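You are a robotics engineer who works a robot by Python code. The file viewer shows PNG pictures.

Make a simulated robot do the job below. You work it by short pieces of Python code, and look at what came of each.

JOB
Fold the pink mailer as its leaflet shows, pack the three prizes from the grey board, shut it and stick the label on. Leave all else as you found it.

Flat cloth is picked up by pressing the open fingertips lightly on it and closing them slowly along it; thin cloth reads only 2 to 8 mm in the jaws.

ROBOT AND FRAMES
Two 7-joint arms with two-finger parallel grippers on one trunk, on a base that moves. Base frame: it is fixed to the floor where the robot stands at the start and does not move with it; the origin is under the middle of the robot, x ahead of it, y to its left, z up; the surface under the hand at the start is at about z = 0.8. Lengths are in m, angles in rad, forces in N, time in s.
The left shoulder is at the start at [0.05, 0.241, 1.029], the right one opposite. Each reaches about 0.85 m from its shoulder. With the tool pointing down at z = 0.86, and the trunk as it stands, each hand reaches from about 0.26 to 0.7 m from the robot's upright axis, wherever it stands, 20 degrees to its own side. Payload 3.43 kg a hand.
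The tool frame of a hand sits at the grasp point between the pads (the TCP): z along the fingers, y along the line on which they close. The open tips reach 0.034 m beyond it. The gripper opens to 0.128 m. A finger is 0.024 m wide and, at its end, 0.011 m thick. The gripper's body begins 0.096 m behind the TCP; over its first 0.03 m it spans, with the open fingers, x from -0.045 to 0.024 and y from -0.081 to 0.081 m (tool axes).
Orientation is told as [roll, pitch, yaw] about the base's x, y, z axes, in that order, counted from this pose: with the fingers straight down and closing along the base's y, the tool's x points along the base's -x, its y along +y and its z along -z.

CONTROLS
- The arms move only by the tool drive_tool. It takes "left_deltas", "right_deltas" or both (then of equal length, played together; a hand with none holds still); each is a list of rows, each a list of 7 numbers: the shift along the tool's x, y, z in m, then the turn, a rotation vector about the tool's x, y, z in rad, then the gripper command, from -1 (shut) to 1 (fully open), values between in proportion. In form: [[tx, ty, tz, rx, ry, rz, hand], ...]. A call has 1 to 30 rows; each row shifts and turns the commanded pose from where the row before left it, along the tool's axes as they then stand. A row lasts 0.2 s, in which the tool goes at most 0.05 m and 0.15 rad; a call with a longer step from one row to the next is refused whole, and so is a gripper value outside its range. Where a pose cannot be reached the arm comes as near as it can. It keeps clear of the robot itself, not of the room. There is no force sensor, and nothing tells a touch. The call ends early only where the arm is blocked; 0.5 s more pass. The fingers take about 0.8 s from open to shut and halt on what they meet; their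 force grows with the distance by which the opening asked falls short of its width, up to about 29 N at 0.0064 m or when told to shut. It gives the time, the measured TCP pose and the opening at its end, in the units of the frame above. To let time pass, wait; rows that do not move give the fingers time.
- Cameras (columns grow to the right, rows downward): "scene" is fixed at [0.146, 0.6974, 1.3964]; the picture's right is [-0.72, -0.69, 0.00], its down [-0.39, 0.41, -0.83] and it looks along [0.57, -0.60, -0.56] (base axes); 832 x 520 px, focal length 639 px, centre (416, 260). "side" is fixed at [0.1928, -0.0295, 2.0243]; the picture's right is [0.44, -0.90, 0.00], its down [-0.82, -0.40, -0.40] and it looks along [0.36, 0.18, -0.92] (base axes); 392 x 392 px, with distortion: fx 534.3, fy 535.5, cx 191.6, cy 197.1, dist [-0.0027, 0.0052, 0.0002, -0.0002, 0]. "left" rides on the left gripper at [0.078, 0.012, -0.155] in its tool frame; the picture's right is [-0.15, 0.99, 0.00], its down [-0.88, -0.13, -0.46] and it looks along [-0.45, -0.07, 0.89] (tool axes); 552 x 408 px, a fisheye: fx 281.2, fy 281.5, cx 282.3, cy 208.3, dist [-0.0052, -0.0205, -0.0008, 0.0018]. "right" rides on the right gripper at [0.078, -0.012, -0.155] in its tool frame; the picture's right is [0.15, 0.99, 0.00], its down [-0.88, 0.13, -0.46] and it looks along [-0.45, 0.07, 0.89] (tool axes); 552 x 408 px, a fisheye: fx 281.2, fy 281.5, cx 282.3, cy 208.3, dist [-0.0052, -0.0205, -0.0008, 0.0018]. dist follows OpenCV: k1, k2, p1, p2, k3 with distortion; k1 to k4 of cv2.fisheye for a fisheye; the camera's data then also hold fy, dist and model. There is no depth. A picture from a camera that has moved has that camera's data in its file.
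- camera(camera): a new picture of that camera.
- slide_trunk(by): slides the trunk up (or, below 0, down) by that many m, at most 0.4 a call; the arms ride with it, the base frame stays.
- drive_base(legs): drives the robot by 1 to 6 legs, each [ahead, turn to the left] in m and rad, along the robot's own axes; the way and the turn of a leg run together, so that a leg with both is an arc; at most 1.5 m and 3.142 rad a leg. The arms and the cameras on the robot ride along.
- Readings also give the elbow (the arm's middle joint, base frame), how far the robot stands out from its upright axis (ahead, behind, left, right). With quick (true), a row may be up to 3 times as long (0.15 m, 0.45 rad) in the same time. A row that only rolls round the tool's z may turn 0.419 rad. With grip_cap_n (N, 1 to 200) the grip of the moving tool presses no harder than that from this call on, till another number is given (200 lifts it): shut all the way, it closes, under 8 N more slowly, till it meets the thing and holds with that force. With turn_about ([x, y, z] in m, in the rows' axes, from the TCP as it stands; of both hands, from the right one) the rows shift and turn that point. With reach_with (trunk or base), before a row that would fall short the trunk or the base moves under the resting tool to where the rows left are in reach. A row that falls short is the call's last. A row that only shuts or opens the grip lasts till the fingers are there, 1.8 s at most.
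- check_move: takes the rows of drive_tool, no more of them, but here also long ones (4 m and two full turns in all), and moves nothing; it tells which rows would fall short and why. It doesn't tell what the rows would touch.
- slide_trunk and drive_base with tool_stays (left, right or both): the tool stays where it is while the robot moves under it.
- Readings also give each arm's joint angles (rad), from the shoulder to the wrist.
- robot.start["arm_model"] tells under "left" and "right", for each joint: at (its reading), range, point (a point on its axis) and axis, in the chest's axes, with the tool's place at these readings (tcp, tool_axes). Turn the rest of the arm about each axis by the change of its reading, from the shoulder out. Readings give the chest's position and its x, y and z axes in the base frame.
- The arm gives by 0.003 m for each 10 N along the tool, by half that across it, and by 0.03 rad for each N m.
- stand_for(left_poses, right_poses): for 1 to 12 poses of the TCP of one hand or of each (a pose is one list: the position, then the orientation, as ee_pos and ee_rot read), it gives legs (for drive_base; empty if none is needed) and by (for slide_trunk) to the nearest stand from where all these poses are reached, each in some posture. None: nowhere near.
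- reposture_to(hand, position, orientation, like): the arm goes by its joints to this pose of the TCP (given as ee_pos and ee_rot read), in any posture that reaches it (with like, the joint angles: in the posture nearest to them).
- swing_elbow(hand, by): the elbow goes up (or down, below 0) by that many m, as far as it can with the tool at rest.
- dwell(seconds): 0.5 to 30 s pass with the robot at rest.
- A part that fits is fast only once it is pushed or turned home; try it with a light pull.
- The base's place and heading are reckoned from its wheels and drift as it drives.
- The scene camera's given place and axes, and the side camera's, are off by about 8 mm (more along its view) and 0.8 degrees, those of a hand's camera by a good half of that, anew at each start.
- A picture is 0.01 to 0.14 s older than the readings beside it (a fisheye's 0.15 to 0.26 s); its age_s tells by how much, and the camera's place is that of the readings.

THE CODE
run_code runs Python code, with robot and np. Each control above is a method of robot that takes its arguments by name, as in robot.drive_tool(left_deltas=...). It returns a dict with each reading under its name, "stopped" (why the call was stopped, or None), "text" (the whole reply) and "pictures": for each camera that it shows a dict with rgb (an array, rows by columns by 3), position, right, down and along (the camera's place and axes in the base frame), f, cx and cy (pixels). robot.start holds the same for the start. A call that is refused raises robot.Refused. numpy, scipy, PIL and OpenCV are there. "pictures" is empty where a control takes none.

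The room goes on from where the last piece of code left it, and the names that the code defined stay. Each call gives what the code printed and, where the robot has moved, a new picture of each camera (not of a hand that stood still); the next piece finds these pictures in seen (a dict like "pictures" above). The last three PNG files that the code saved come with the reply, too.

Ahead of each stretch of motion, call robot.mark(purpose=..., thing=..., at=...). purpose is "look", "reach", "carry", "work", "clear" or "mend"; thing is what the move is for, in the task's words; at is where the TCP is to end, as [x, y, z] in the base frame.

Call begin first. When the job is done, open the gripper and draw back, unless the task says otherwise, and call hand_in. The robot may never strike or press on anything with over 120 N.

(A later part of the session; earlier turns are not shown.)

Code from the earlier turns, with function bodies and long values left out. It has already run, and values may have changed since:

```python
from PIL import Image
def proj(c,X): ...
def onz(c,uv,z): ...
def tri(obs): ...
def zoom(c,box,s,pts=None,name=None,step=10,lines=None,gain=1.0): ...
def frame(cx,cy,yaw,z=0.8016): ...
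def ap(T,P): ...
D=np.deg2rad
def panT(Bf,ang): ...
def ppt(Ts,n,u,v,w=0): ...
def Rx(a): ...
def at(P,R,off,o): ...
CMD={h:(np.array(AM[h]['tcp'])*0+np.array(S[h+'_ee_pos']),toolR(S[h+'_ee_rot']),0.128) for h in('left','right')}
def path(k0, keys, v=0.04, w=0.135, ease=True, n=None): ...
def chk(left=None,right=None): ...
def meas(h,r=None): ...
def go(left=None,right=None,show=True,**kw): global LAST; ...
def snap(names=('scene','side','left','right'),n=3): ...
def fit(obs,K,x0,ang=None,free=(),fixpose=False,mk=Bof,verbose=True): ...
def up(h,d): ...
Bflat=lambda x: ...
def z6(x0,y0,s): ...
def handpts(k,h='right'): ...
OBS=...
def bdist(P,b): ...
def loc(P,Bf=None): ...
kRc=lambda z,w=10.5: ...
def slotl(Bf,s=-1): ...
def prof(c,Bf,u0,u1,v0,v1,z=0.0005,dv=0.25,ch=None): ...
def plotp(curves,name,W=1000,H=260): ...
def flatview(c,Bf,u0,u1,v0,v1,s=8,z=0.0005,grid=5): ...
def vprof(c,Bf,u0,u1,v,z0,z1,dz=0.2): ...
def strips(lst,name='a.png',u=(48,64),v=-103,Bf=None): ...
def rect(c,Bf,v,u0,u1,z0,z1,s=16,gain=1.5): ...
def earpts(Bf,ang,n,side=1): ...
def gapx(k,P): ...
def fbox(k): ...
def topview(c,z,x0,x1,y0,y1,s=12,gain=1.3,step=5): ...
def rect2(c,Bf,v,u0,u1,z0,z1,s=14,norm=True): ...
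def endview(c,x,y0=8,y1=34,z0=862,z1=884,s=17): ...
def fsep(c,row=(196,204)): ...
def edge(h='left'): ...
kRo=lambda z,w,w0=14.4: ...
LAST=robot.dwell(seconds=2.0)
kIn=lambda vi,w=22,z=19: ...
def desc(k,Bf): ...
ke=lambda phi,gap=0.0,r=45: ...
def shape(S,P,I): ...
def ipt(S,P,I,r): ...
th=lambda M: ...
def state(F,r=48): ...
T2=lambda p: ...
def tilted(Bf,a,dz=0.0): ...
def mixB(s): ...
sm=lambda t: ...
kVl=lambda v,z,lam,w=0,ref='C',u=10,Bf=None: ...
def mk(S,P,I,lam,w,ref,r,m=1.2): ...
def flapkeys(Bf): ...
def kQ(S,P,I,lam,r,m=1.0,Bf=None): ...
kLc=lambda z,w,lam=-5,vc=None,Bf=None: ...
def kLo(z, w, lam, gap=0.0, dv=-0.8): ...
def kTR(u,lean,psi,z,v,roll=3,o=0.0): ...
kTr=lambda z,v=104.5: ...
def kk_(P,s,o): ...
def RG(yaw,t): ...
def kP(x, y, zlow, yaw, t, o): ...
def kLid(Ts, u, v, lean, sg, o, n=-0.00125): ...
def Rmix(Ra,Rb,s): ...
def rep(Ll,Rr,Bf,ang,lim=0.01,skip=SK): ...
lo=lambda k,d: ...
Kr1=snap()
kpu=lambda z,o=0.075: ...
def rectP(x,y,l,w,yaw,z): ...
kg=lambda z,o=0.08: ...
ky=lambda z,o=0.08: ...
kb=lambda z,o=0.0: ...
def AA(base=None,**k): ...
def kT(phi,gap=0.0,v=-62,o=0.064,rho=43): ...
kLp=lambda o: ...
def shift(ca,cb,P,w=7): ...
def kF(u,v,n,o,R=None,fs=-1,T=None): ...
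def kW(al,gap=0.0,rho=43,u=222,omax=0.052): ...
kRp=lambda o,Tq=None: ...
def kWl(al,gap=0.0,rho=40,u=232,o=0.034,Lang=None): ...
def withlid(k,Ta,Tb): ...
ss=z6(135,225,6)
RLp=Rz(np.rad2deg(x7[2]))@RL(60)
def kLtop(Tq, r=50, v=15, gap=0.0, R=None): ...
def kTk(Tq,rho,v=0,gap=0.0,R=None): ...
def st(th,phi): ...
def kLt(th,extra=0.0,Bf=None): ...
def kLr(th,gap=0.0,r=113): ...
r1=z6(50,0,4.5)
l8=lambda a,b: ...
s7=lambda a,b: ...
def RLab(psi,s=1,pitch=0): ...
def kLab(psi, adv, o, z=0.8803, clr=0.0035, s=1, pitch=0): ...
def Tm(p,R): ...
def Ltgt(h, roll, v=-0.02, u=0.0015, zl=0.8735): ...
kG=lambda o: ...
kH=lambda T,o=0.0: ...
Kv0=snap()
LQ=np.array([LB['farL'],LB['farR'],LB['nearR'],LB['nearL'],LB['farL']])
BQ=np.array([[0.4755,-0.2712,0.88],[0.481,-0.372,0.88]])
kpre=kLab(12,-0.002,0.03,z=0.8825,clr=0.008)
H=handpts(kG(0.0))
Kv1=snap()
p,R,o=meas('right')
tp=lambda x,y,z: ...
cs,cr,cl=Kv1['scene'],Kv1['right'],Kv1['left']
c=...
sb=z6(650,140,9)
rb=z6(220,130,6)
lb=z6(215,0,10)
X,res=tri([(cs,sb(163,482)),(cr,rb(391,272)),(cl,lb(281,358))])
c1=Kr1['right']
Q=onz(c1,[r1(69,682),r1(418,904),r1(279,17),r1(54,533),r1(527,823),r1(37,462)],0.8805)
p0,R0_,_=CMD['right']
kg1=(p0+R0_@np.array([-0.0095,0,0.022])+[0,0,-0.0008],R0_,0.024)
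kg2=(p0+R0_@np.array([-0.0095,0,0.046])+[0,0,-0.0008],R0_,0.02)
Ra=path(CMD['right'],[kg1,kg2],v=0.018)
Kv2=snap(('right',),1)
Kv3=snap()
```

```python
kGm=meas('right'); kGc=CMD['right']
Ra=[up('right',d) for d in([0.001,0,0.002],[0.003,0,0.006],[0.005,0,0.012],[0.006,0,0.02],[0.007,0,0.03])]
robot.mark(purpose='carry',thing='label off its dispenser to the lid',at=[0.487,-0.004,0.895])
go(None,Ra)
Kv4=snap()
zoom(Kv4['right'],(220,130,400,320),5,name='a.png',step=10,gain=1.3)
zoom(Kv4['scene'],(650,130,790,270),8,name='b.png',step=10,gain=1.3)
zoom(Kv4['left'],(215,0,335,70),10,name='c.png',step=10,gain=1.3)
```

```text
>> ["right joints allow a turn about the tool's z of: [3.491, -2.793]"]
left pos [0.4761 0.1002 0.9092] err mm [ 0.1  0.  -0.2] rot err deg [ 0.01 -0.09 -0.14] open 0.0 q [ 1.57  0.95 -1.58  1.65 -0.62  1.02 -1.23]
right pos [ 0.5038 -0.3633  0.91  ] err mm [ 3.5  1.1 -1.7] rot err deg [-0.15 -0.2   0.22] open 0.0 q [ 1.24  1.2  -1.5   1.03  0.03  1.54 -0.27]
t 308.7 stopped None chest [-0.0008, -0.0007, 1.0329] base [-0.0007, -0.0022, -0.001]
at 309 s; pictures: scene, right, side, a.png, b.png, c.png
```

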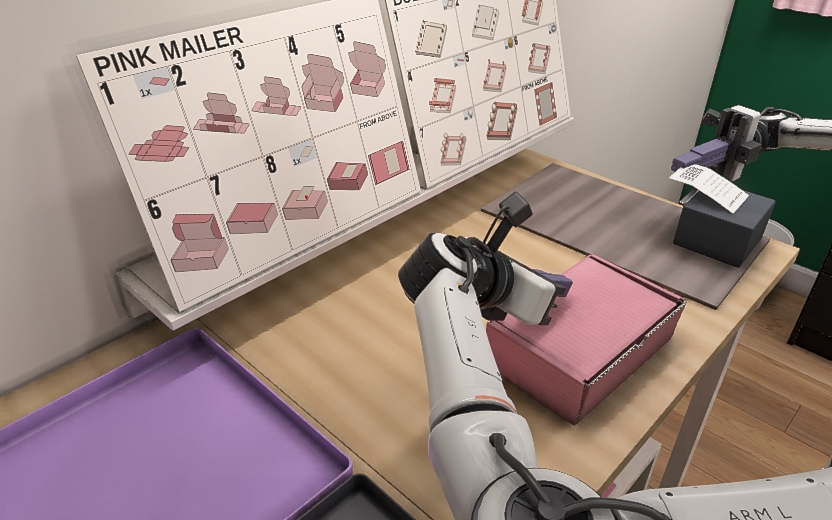

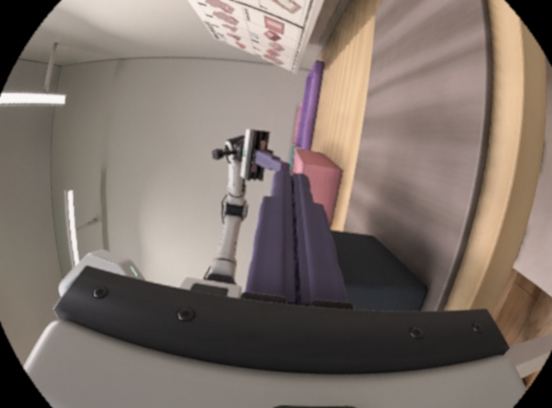

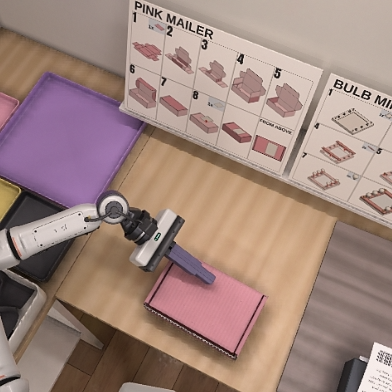

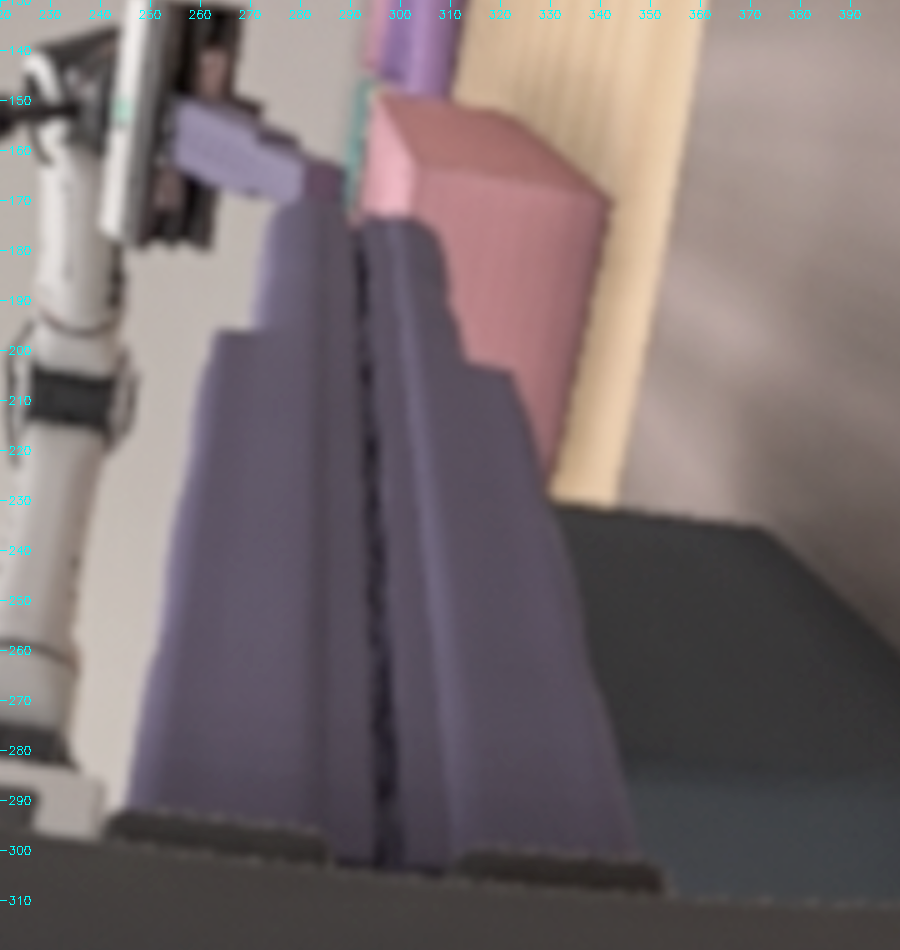

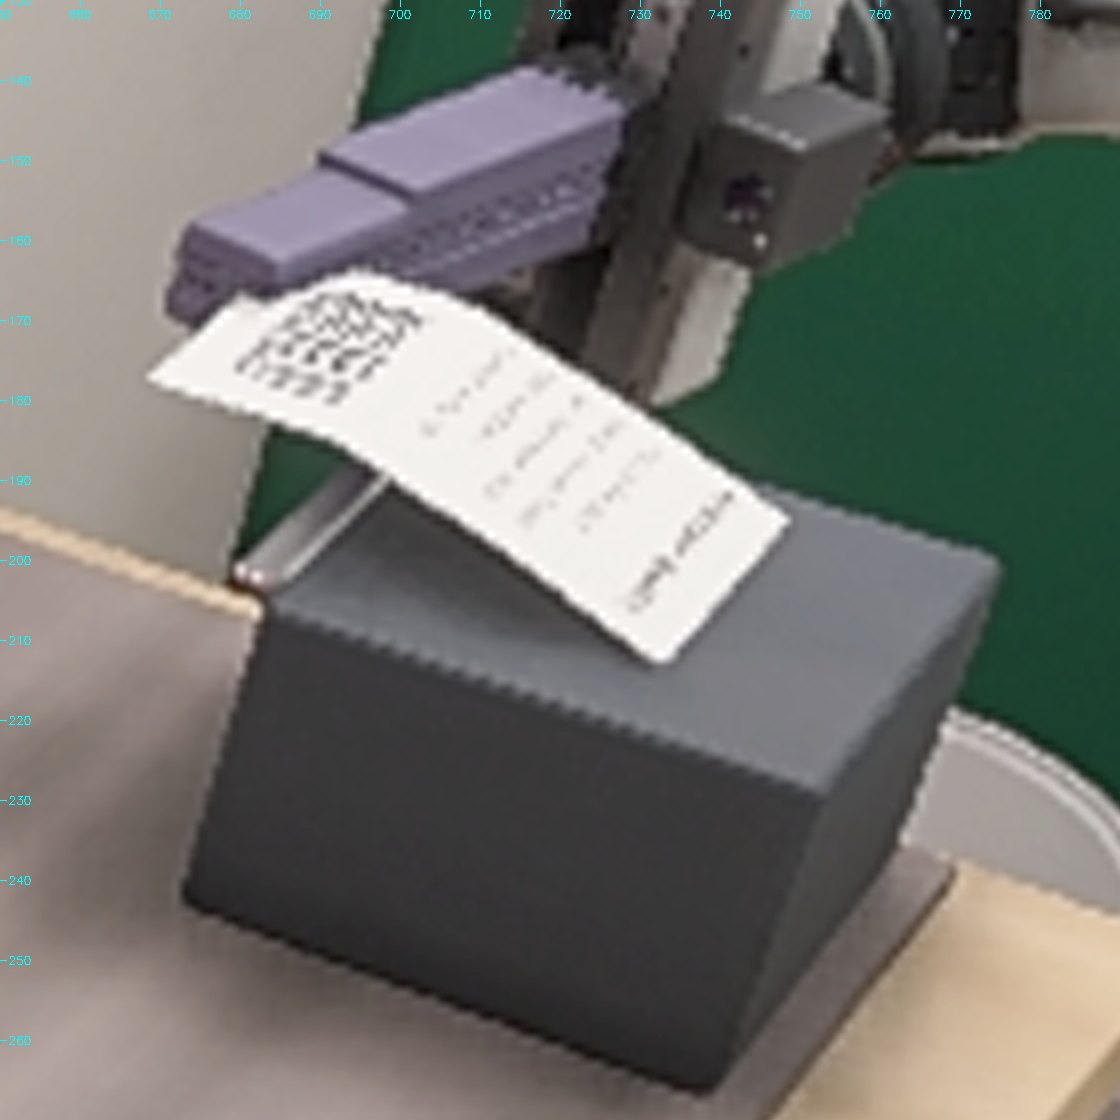

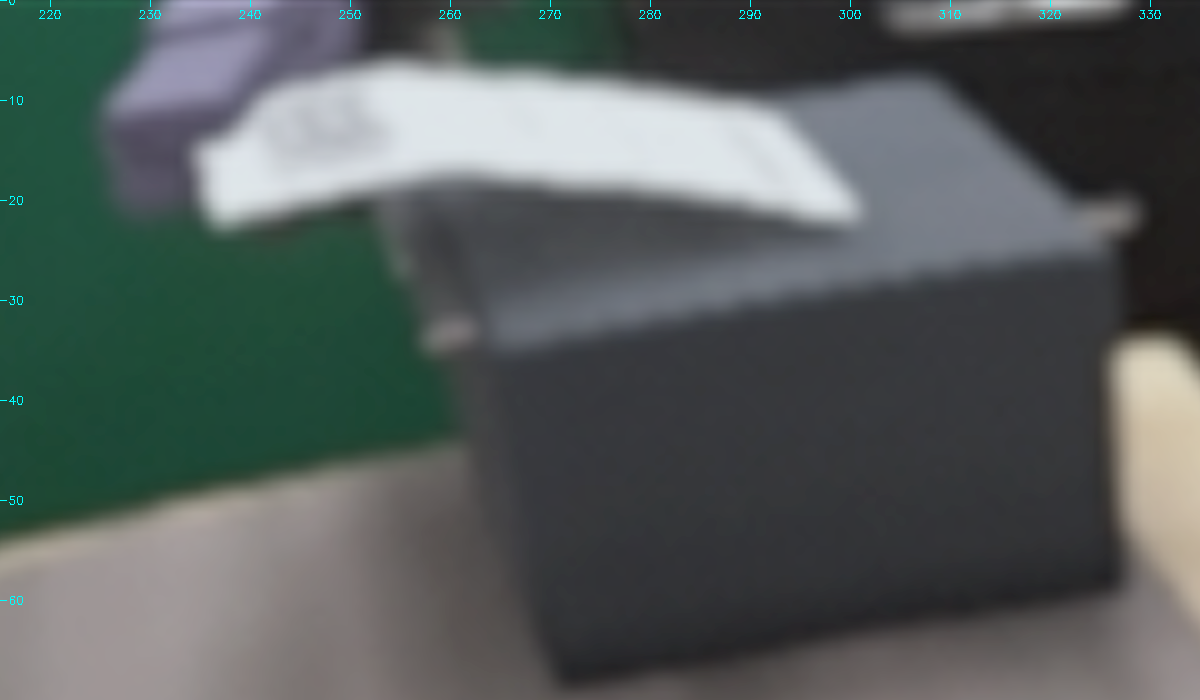

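```python
Lf0=frame(0.4418,-0.3212,D(3.2),0.883)
kH=lambda T,o=0.0: withlid((kGm[0],kGm[1],o),Lf0,T)
def Ltgt(h,roll,v=-0.022,u=0.0015,zl=0.872):
    Bq=B10_.copy(); Bq[2,3]=zl
    return Bq@Tm([u,v+0.038,h],Rx(-roll))@Tm([0,-0.038,0],np.eye(3))
# closed box: refit from the fixed cameras
sb=z6(460,150,3.4)
obs=[('scene','F',-140,109.3,sb(432,797)),('scene','F',-140,-109.3,sb(764,515)),('scene','F',-71.7,109.3,sb(394,925)),('scene','L',141,-102,sb(437,361)),('scene','L',280,-102,sb(738,524)),
('left','L',141,-102,z6(200,0,4)(190,486)),('left','L',280,-102,z6(200,0,4)(702,433))]
x10,a10=fit(obs,Kv0,[0.438,0.065,D(-3.9)],st(0,87),free=('B','L','F'),mk=Bflat); B10_=Bflat(x10)
T10=panT(B10_,a10); print(np.rad2deg(x10[2]),'lid corners',[ppt(T10,'L',u,v).round(4).tolist() for u,v in((141,102),(141,-102),(280,-102),(280,102))])
kh=kH(Ltgt(0.085,13,u=-0.01))
Rc=path(CMD['right'],[(np.array([0.497,-0.355,0.965]),CMD['right'][1],0.0),(np.array([0.492,-0.29,0.995]),Rmix(CMD['right'][1],kh[1],0.4),0.0),(np.array([0.483,-0.13,0.995]),kh[1],0.0),kh],v=0.035)
def kLs(u,v,h,zl=0.872):
    Bq=B10_.copy(); Bq[2,3]=zl
    return at(ap(Bq,np.array([[u,v,h]]))[0],RLp,[-0.012,0,0.034],0.0)
Ll=path(CMD['left'],[kLs(0.015,0.04,0.022),kLs(-0.005,0.052,0.022)],v=0.015)
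rep(Ll,Rc,B10_,a10,0.02); chk(Ll,Rc)
```

```text
pose [ 0.4368  0.066  -0.0595] {'B': np.float64(92.1), 'L': np.float64(90.1), 'F': np.float64(86.5)} res [0.6, -0.7, -0.1, 0.1, -0.5, 0.7, -0.1, 0.4, -0.3, 0.2, -0.1, -0.9, 0.2, -0.3]
-3.408677157200627 lid corners [[0.5119, 0.1637, 0.8718], [0.4997, -0.0399, 0.8718], [0.3611, -0.0317, 0.8664], [0.3732, 0.172, 0.8664]]
0 [0.473 0.106 0.913] 0 [ 0.499 -0.363  0.936] 0 L: f+/L:15 f-/L:15 | R: 
1 [0.467 0.116 0.918] 0 [ 0.497 -0.355  0.966] 0 L:  | R: 
2 [0.459 0.125 0.921] 0 [ 0.494 -0.328  0.985] 0 L:  | R: 
3 [0.451 0.132 0.921] 0 [ 0.492 -0.291  0.995] 0 L:  | R: 
4 [0.441 0.139 0.921] 0 [ 0.49  -0.257  0.995] 0 L:  | R: 
5 [0.436 0.142 0.921] 0 [ 0.488 -0.223  0.995] 0 L:  | R: 
6 [0.436 0.142 0.921] 0 [ 0.486 -0.187  0.995] 0 L:  | R: 
7 [0.436 0.142 0.921] 0 [ 0.484 -0.152  0.995] 0 L:  | R: 
8 [0.436 0.142 0.921] 0 [ 0.482 -0.117  0.995] 0 L:  | R: 
9 [0.436 0.142 0.921] 0 [ 0.48  -0.083  0.992] 0 L:  | R: 
10 [0.436 0.142 0.921] 0 [ 0.478 -0.049  0.986] 0 L:  | R: 
11 [0.436 0.142 0.921] 0 [ 0.477 -0.014  0.978] 0 L:  | R: 
12 [0.436 0.142 0.921] 0 [ 0.476 -0.001  0.975] 0 L:  | R: 
13 rows: every row is in reach
at 309 s; pictures: scene, side
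```

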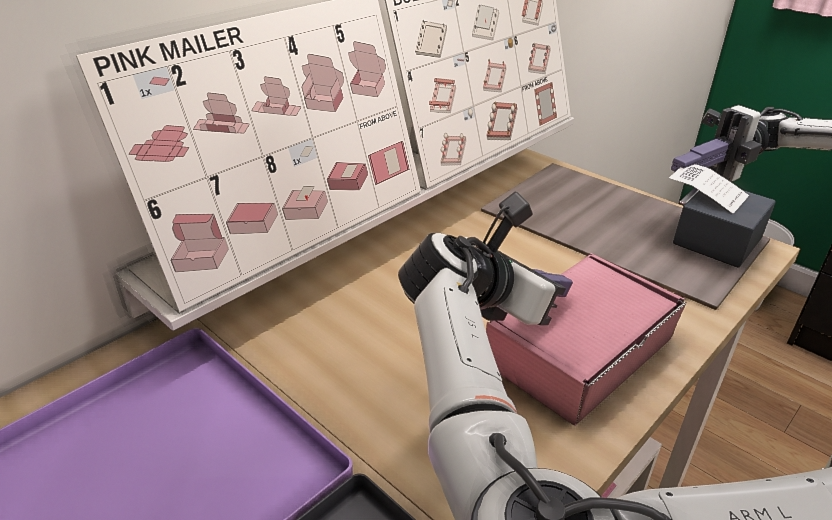

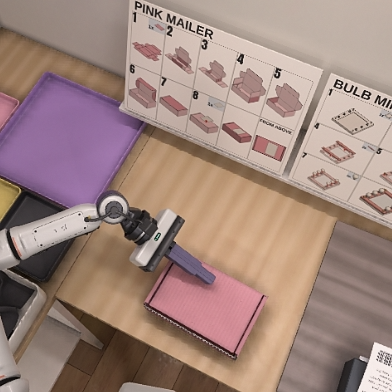

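```python
robot.mark(purpose='carry',thing='label to the lid of the pink mailer',at=kh[0].round(4).tolist())
go(Ll,Rc+[Rc[-1]])
Kv5=snap()
zoom(Kv5['scene'],(520,140,780,400),4.4,name='a.png',step=20)
zoom(Kv5['left'],(170,0,420,240),4.6,name='b.png',step=20)
zoom(Kv5['side'],(135,225,305,370),6,name='c.png')
```

```text
>> ["left joints allow a turn about the tool's z of: [1.92, -4.712]", "right joints allow a turn about the tool's z of: [4.189, -4.189]"]
left pos [0.4378 0.1412 0.9198] err mm [ 1.4 -0.4 -1.6] rot err deg [ 0.01 -0.09 -0.14] open 0.0 q [ 1.57  1.13 -1.55  1.79 -0.62  1.07 -1.23]
right pos [0.4765 0.0028 0.9738] err mm [ 0.7  3.6 -1.6] rot err deg [ 0.01 -0.23 -0.12] open 0.0 q [ 1.71  0.92 -1.77  2.04 -0.62  0.16  0.57]
t 311.8 stopped None chest [-0.0001, 0.0001, 1.0343] base [-0.0007, -0.0022, -0.001]
at 312 s; pictures: scene, right, left, side, a.png, b.png, c.png
```

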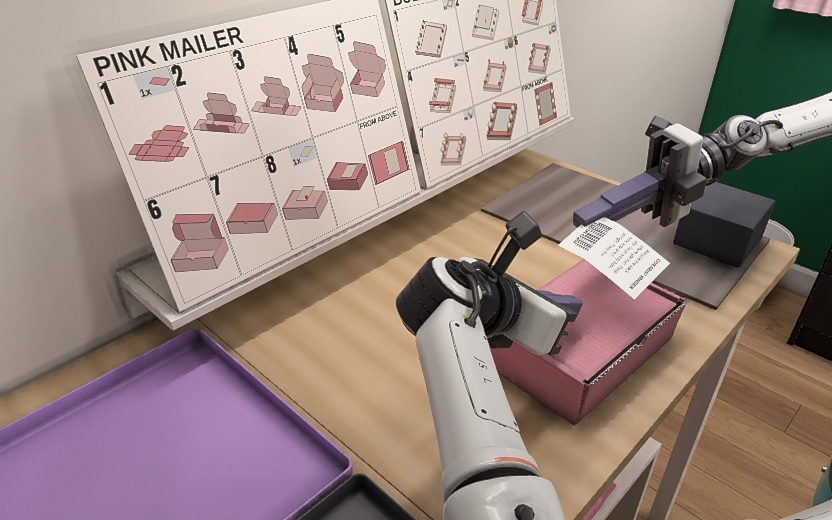

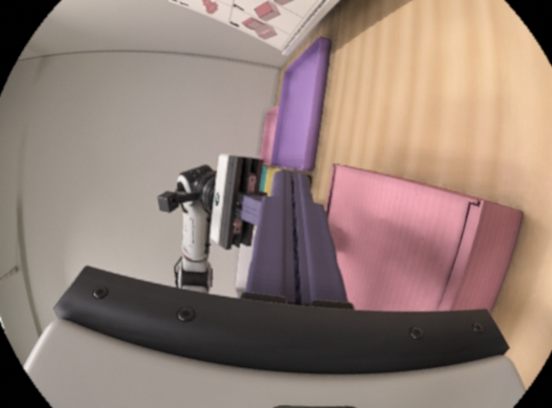

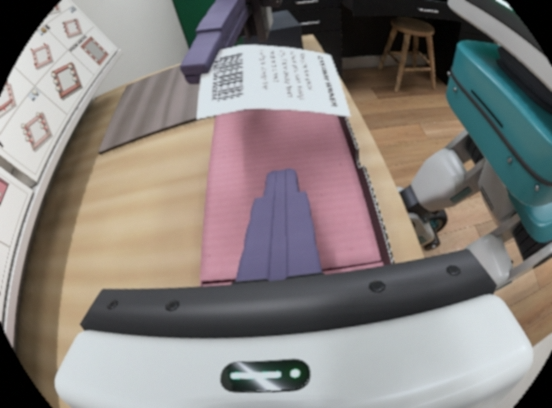

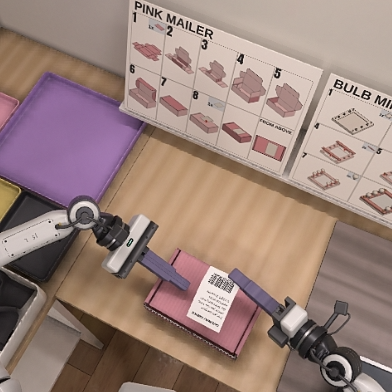

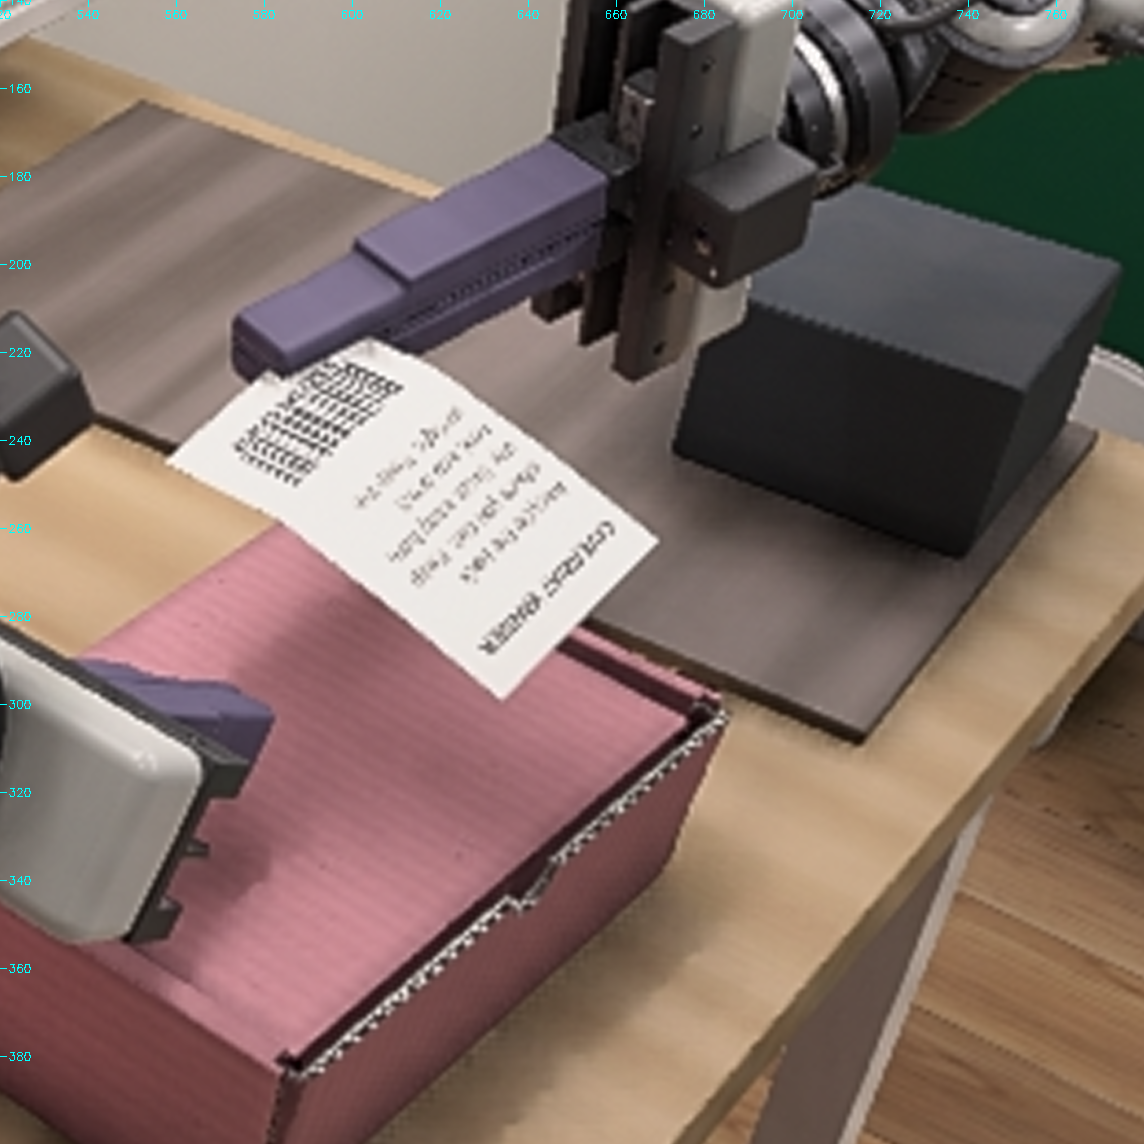

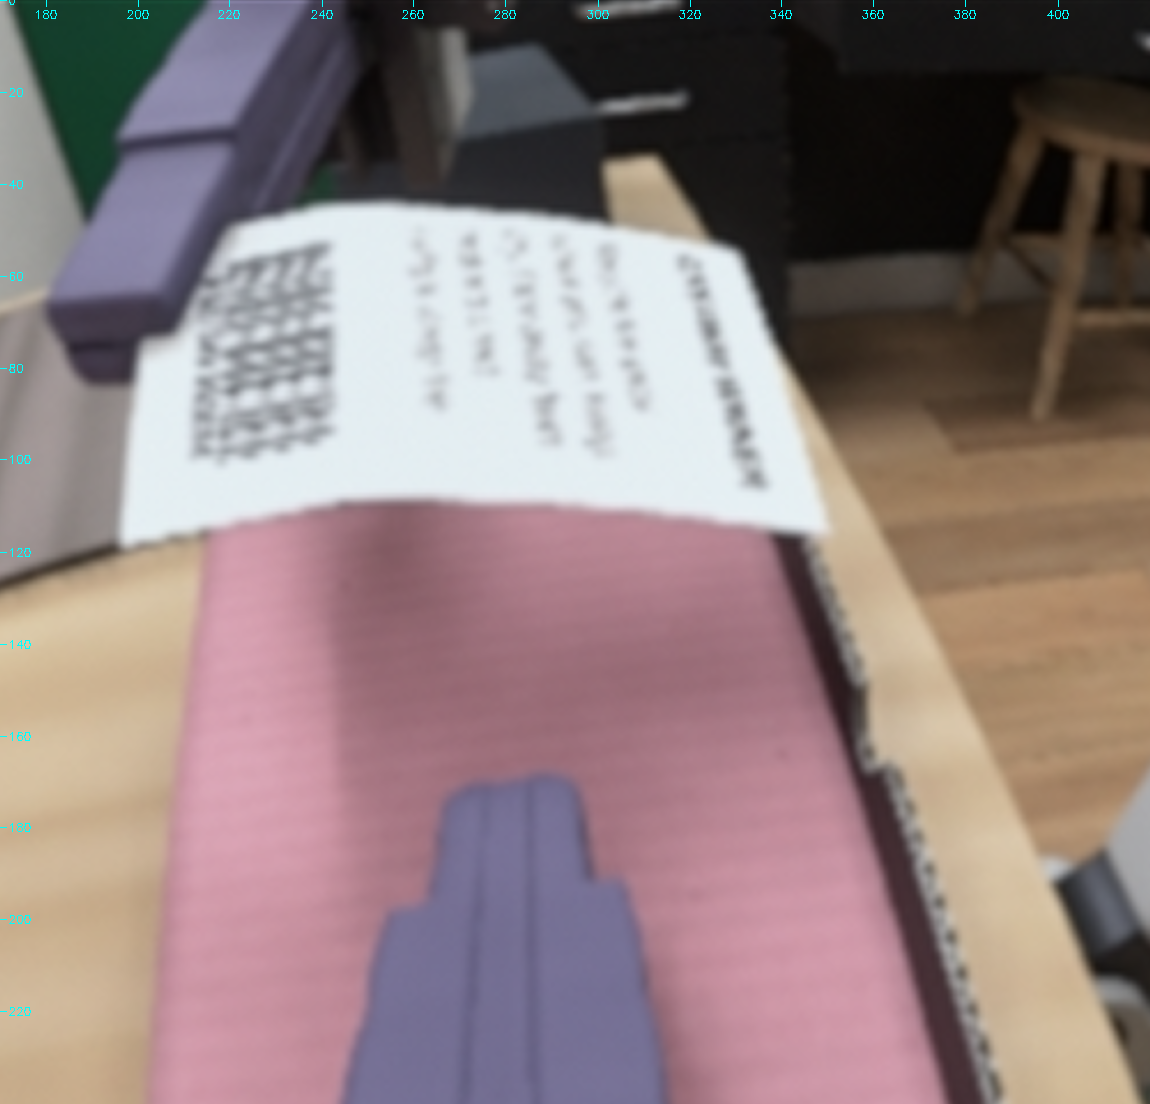

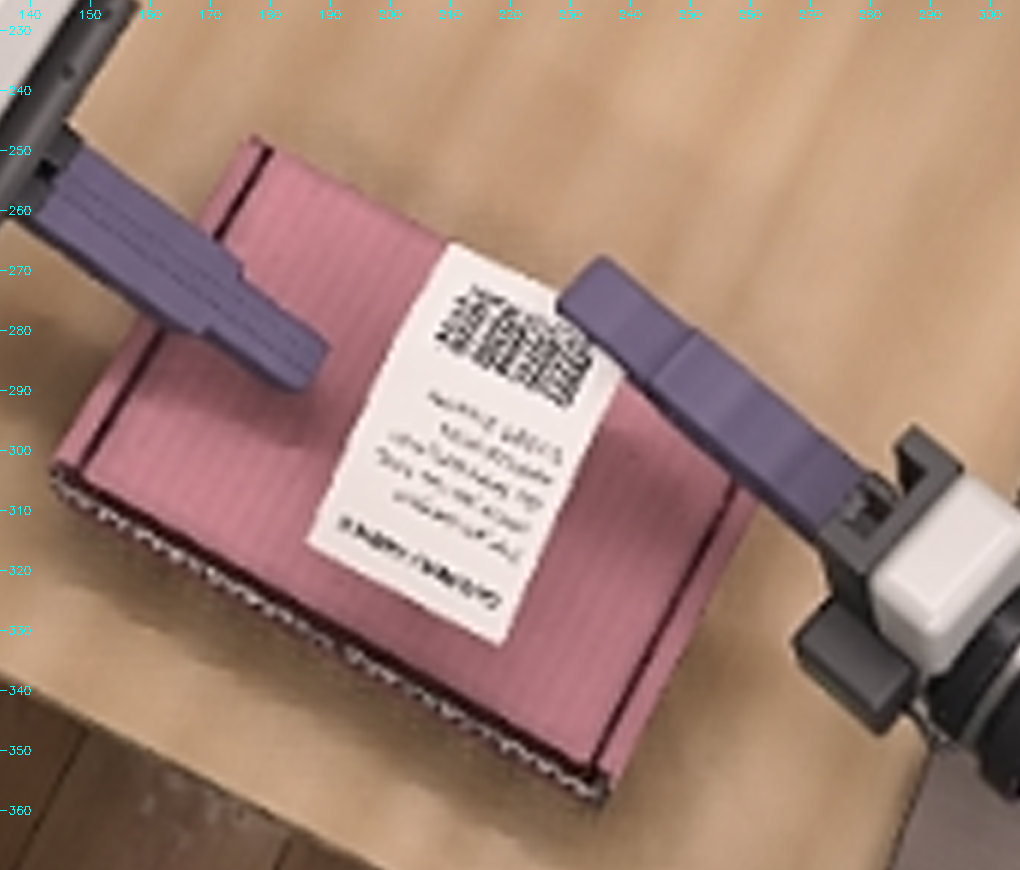

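```python
sa2=z6(520,140,4.4); la2=z6(170,0,4.6); cs,cl,cd=Kv5['scene'],Kv5['left'],Kv5['side']
LP={}
for n,o in {'farL':[(cs,sa2(166,462)),(cl,la2(121,547)),(cd,ss(452,240))],'nearL':[(cs,sa2(502,700)),(cl,la2(831,534)),(cd,ss(305,542))],'nearR':[(cs,sa2(660,541)),(cl,la2(742,249)),(cd,ss(501,646))],'hingeL':[(cs,sa2(283,522)),(cl,la2(345,500))]}.items():
    X,res=tri(o); LP[n]=X; print(n,X.round(4),'box frame',loc(X,B10_),[r.tolist() for r in res])
km=meas('right'); Lm=Tm(km[0],km[1])@np.linalg.inv(Tm(kGm[0],kGm[1]))@Lf0
for n,X in LP.items(): print(n,'in the expected label frame',loc(X,Lm))
print('lid in box frame',[loc(ppt(T10,'L',u,0),B10_).tolist() for u in(141,280)])
print('shift of box',[shift(Kv0['side'],Kv5['side'],ppt(T10,n,u,v))[2].tolist() for n,u,v in[('F',-140,109),('F',-140,-109),('B',141,109)]])
```

```text
farL [0.4858 0.0809 0.9555] box frame [ 48.1  17.8 153. ] [[-0.2, -0.0], [-1.7, 0.1], [-0.2, 0.7]]
nearL [0.3763 0.0828 0.9319] box frame [-61.4  13.1 129.4] [[-0.3, -0.2], [-0.4, -0.1], [-0.2, 0.3]]
nearR [0.3714 0.0087 0.9479] box frame [-61.8 -61.1 145.4] [[-0.1, 0.2], [-1.2, -0.4], [-0.4, 0.4]]
hingeL [0.4509 0.0736 0.9483] box frame [ 13.6   8.4 145.8] [[0.0, -0.1], [0.1, 0.2]]
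farL in the expected label frame [57.3 36.2 -0.3]
nearL in the expected label frame [-52.2  36.7 -24. ]
nearR in the expected label frame [-52.4 -39.3 -25.1]
hingeL in the expected label frame [22.8 28.5 -9.3]
lid in box frame [[69.1, 0.0, 69.3], [-69.8, 0.0, 63.9]]
shift of box [[0.0, 0.0], [-0.0, -0.0], [-6.6, -18.4]]
at 312 s; pictures: none, as the robot has not moved
```

```python
cmp_=np.array([-0.001,-0.0025,0.0015])
def kHc(T,o=0.0): k=kH(T,o); return (k[0]+cmp_,k[1],o)
kt=kHc(Ltgt(0.0184,13,v=-0.0185,u=-0.0043)); kf=kHc(Ltgt(0.0038,13,v=-0.022,u=-0.0003))
Rc=path(CMD['right'],[(kt[0]+[0,0,0.012],kt[1],0.0)],v=0.025)+[kt,((kt[0]+kf[0])/2+[0.001,0,0],kf[1],0.0),kf]
zlid=lambda u: 0.8718-(0.0691-u)*0.0388
def kLq(u,v,h): return kLs(u,v,h,zl=zlid(u))
Ll=[CMD['left']]*(len(Rc)-4)+path(CMD['left'],[kLq(-0.025,0.03,0.02),kLq(-0.033,0.009,0.012)],v=0.016)
rep(Ll,Rc,B10_,a10,0.02); r=chk(Ll,Rc)
```

```text
0 [0.436 0.142 0.921] 0 [ 0.477 -0.001  0.965] 0 L:  | R: 
1 [0.436 0.142 0.921] 0 [ 0.478 -0.     0.947] 0 L:  | R: 
2 [0.436 0.142 0.921] 0 [ 0.48  -0.     0.929] 0 L:  | R: 
3 [0.43  0.137 0.92 ] 0 [ 0.481 -0.     0.922] 0 L:  | R: 
4 [0.42  0.127 0.918] 0 [ 0.481 -0.     0.91 ] 0 L:  | R: 
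5 [0.413 0.117 0.914] 0 [ 0.484 -0.002  0.903] 0 L: f+/L:19 f-/L:18 | R: f+/B:14 f+/L:13 f+/Sr:15 f+/Pr:15 f+/Ir:17
6 [0.407 0.105 0.909] 0 [ 0.484 -0.004  0.896] 0 L: f+/L:14 f-/L:14 | R: f+/B:7 f+/L:6 f+/Wr:13 f+/Sr:9 f+/Pr:9 f+/Ir:11 f-/B:17 f-/L:17
7 [0.406 0.1   0.907] 0 [ 0.484 -0.004  0.896] 0 L: f+/L:12 f-/L:12 | R: f+/B:7 f+/L:6 f+/Wr:13 f+/Sr:9 f+/Pr:9 f+/Ir:11 f-/B:17 f-/L:17
8 rows: every row is in reach
at 312 s; pictures: scene, side
```

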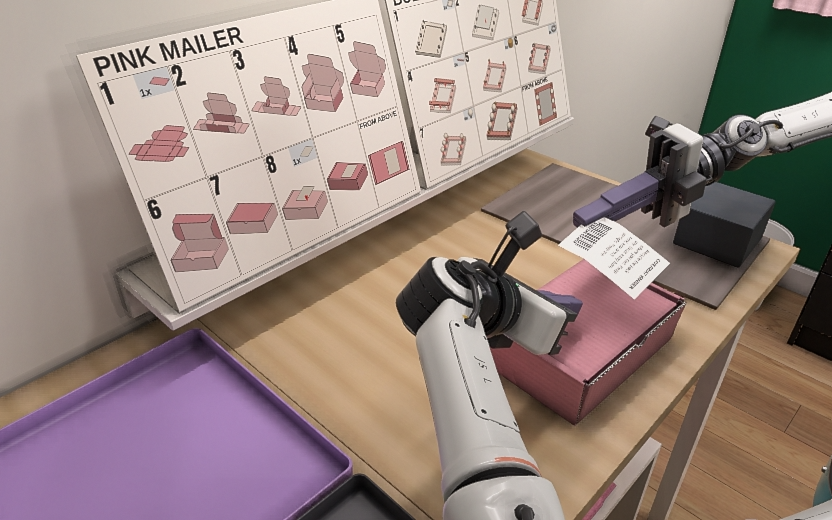

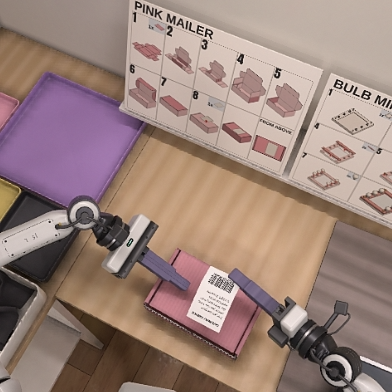

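```python
print([k for k in LAST if 'elbow' in k],LAST['right_elbow'])
E=np.array(LAST['right_elbow'])-[0,0,0.06]; Wc=kf[0]-kf[1][:,2]*0.236
seg=np.linspace(Wc,E,30); d=bdist(seg,OBS['disp']); print(Wc.round(3),E.round(3),'axis to dispenser',d.min().round(3))
if d.min()>0.062:
    robot.mark(purpose='carry',thing='label onto the lid of the pink mailer',at=kf[0].round(4).tolist())
    go(Ll,Rc)
    Kv6=snap()
    zoom(Kv6['scene'],(520,190,780,400),4.4,name='a.png',step=20)
    zoom(Kv6['left'],(120,30,420,260),4,name='b.png',step=20)
    zoom(Kv6['side'],(135,225,305,370),6,name='c.png')
```

```text
['left_elbow', 'right_elbow'] [0.2516, -0.4755, 1.0612]
[ 0.41  -0.222  0.946] [ 0.252 -0.476  1.001] axis to dispenser 0.071
>> ["left joints allow a turn about the tool's z of: [2.094, -4.712]", "right joints allow a turn about the tool's z of: [4.363, -3.84]"]
left pos [0.4059 0.1005 0.9083] err mm [0.1 0.1 1.1] rot err deg [ 0.06 -0.12 -0.09] open 0.0 q [ 1.55  1.13 -1.56  1.96 -0.69  0.93 -1.13]
right pos [ 0.4864 -0.0037  0.8942] err mm [ 1.9  0.1 -1.5] rot err deg [ 0.01 -0.23 -0.12] open 0.0 q [ 1.37  0.91 -1.61  1.97 -0.65  0.18  0.36]
t 313.9 stopped None chest [-0.001, -0.0004, 1.03] base [-0.0007, -0.0022, -0.001]
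at 314 s; pictures: scene, right, left, side, a.png, b.png, c.png
```

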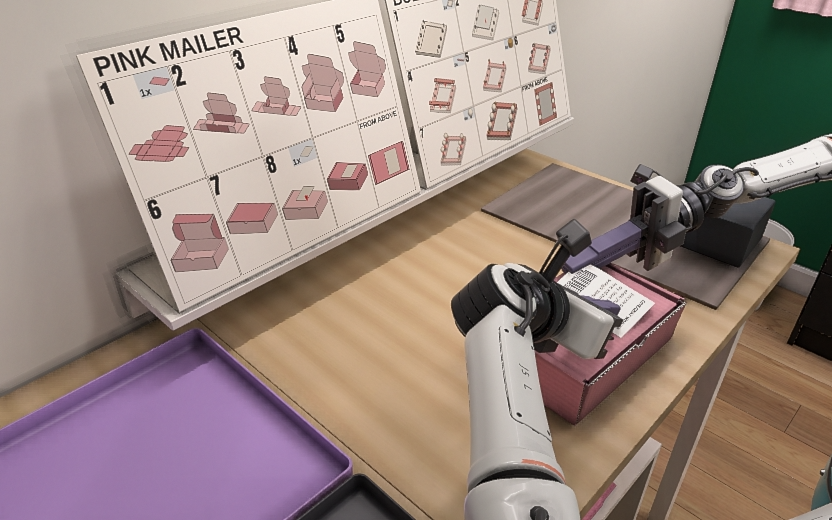

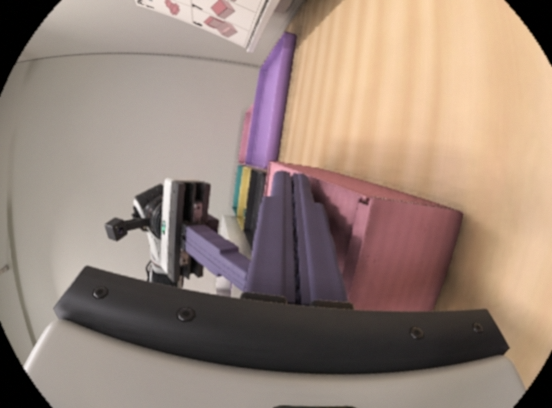

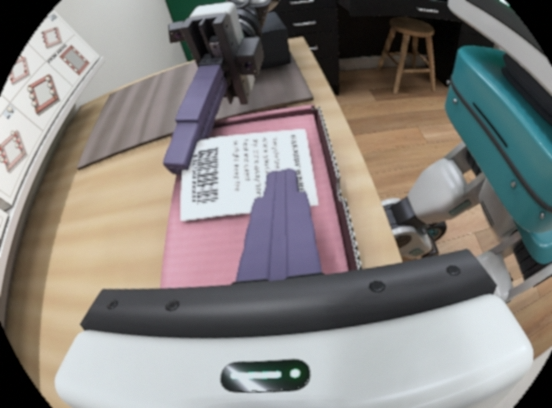

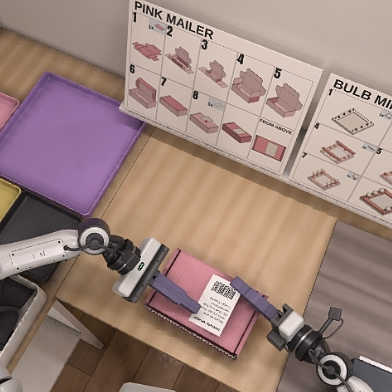

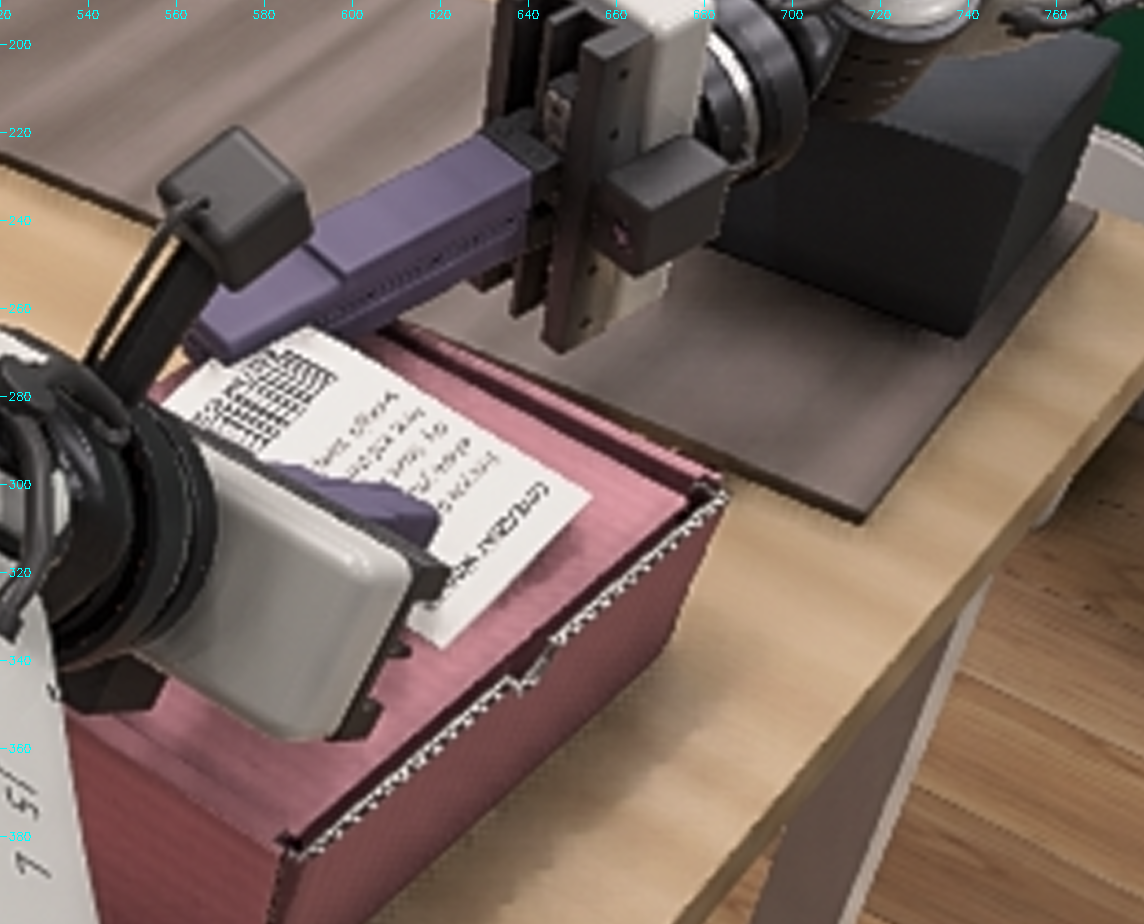

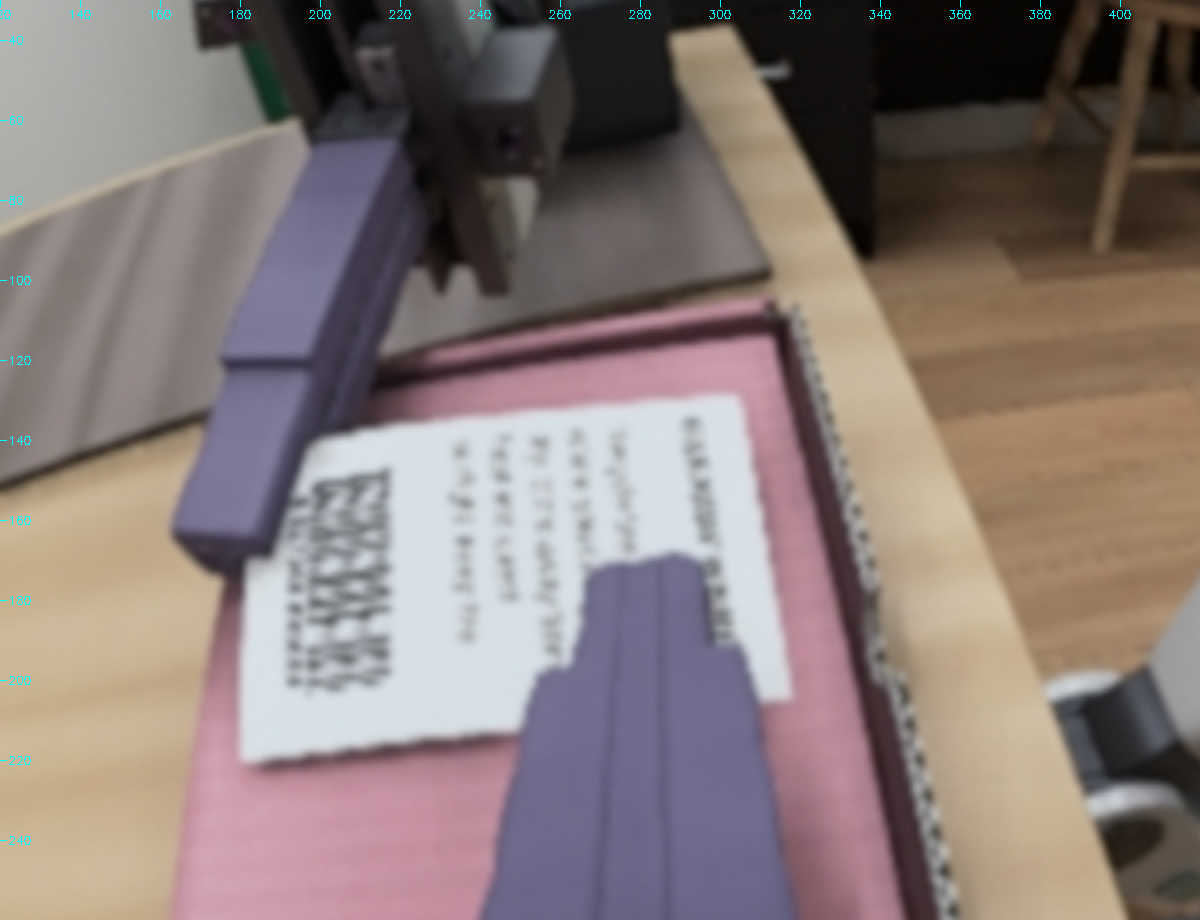

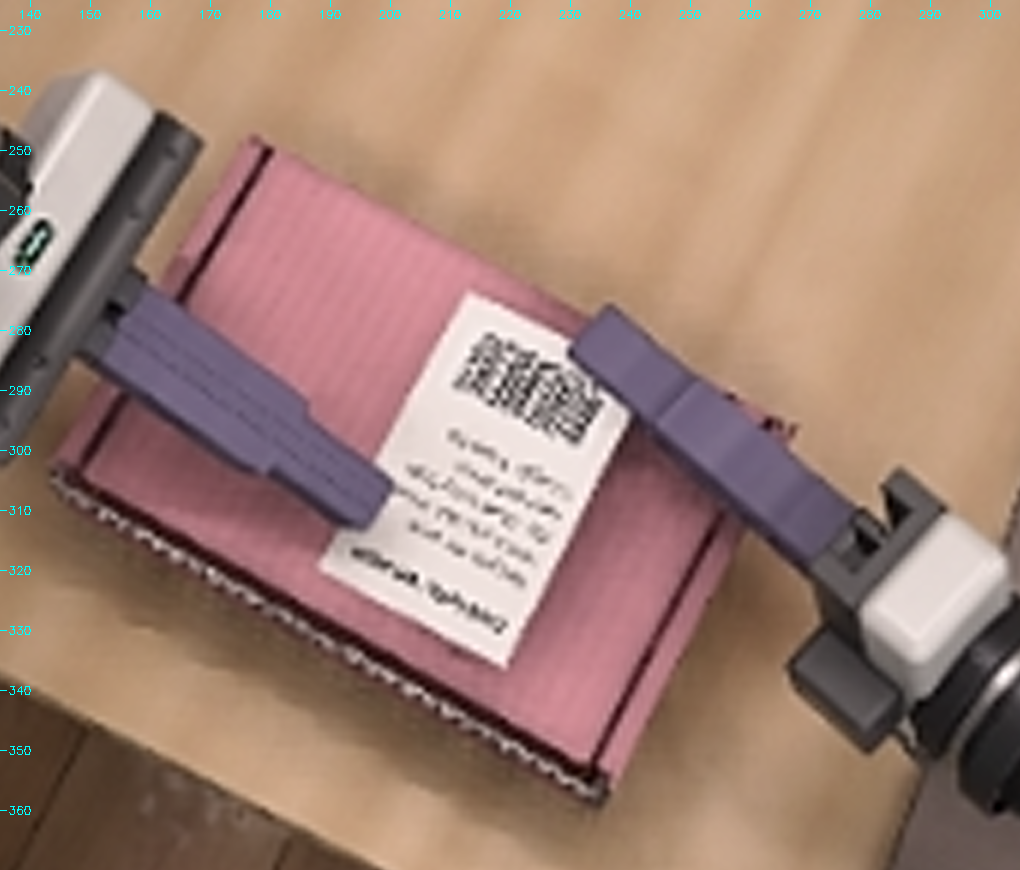

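```python
cs,cl,cd=Kv6['scene'],Kv6['left'],Kv6['side']; sa3=z6(520,190,4.4); la3=z6(120,30,4)
for n,o in {'farL':[(cl,la3(241,765)),(cd,ss(470,290))],'nearL':[(cs,sa3(442,650)),(cl,la3(794,698)),(cd,ss(317,568))],'nearR':[(cs,sa3(594,497)),(cl,la3(741,394)),(cd,ss(508,668))]}.items():
    X,res=tri(o); print(n,'box frame',loc(X,B10_),[r.tolist() for r in res])
k0=CMD['right']; yup=-k0[1][:,1]
ko=(k0[0]+yup*0.005,k0[1],0.010)
robot.mark(purpose='work',thing='label (pin it to the lid, let go)',at=kLq(-0.033,0.006,-0.003)[0].round(4).tolist())
go([kLq(-0.033,0.007,0.004),kLq(-0.033,0.006,0.001),kLq(-0.033,0.006,-0.001),kLq(-0.033,0.006,-0.003)],[(k0[0]+yup*0.002,k0[1],0.010),ko,ko,ko])
Kv7=snap()
zoom(Kv7['scene'],(520,190,780,400),4.4,name='a.png',step=20)
zoom(Kv7['left'],(120,30,420,260),4,name='b.png',step=20)
zoom(Kv7['right'],(220,140,400,320),5,name='c.png',gain=1.3)
```

```text
farL box frame [56.9 11.8 69.1] [[-2.4, 0.7], [-0.1, 1.0]]
nearL box frame [-57.4  11.8  66.2] [[0.6, -0.2], [-2.1, 0.6], [-0.4, 0.4]]
nearR box frame [-56.9 -64.1  78.8] [[0.3, 0.1], [-2.4, -0.2], [-0.6, 0.6]]
>> ["left joints allow a turn about the tool's z of: [1.92, -4.712]", "right joints allow a turn about the tool's z of: [4.363, -3.84]"]
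left pos [0.4064 0.0973 0.8965] err mm [ 0.7 -0.1  4.3] rot err deg [-0.52 -0.25 -0.13] open 0.0 q [ 1.51  1.12 -1.56  1.95 -0.69  0.9  -1.16]
right pos [ 0.4862 -0.0025  0.8991] err mm [ 1.7  0.2 -1.5] rot err deg [-0.06 -0.27 -0.01] open 0.01 q [ 1.39  0.9  -1.62  1.96 -0.65  0.18  0.38]
t 315.6 stopped None chest [-0.0014, -0.0005, 1.03] base [-0.0007, -0.0022, -0.001]
at 316 s; pictures: scene, right, left, side, a.png, b.png, c.png
```

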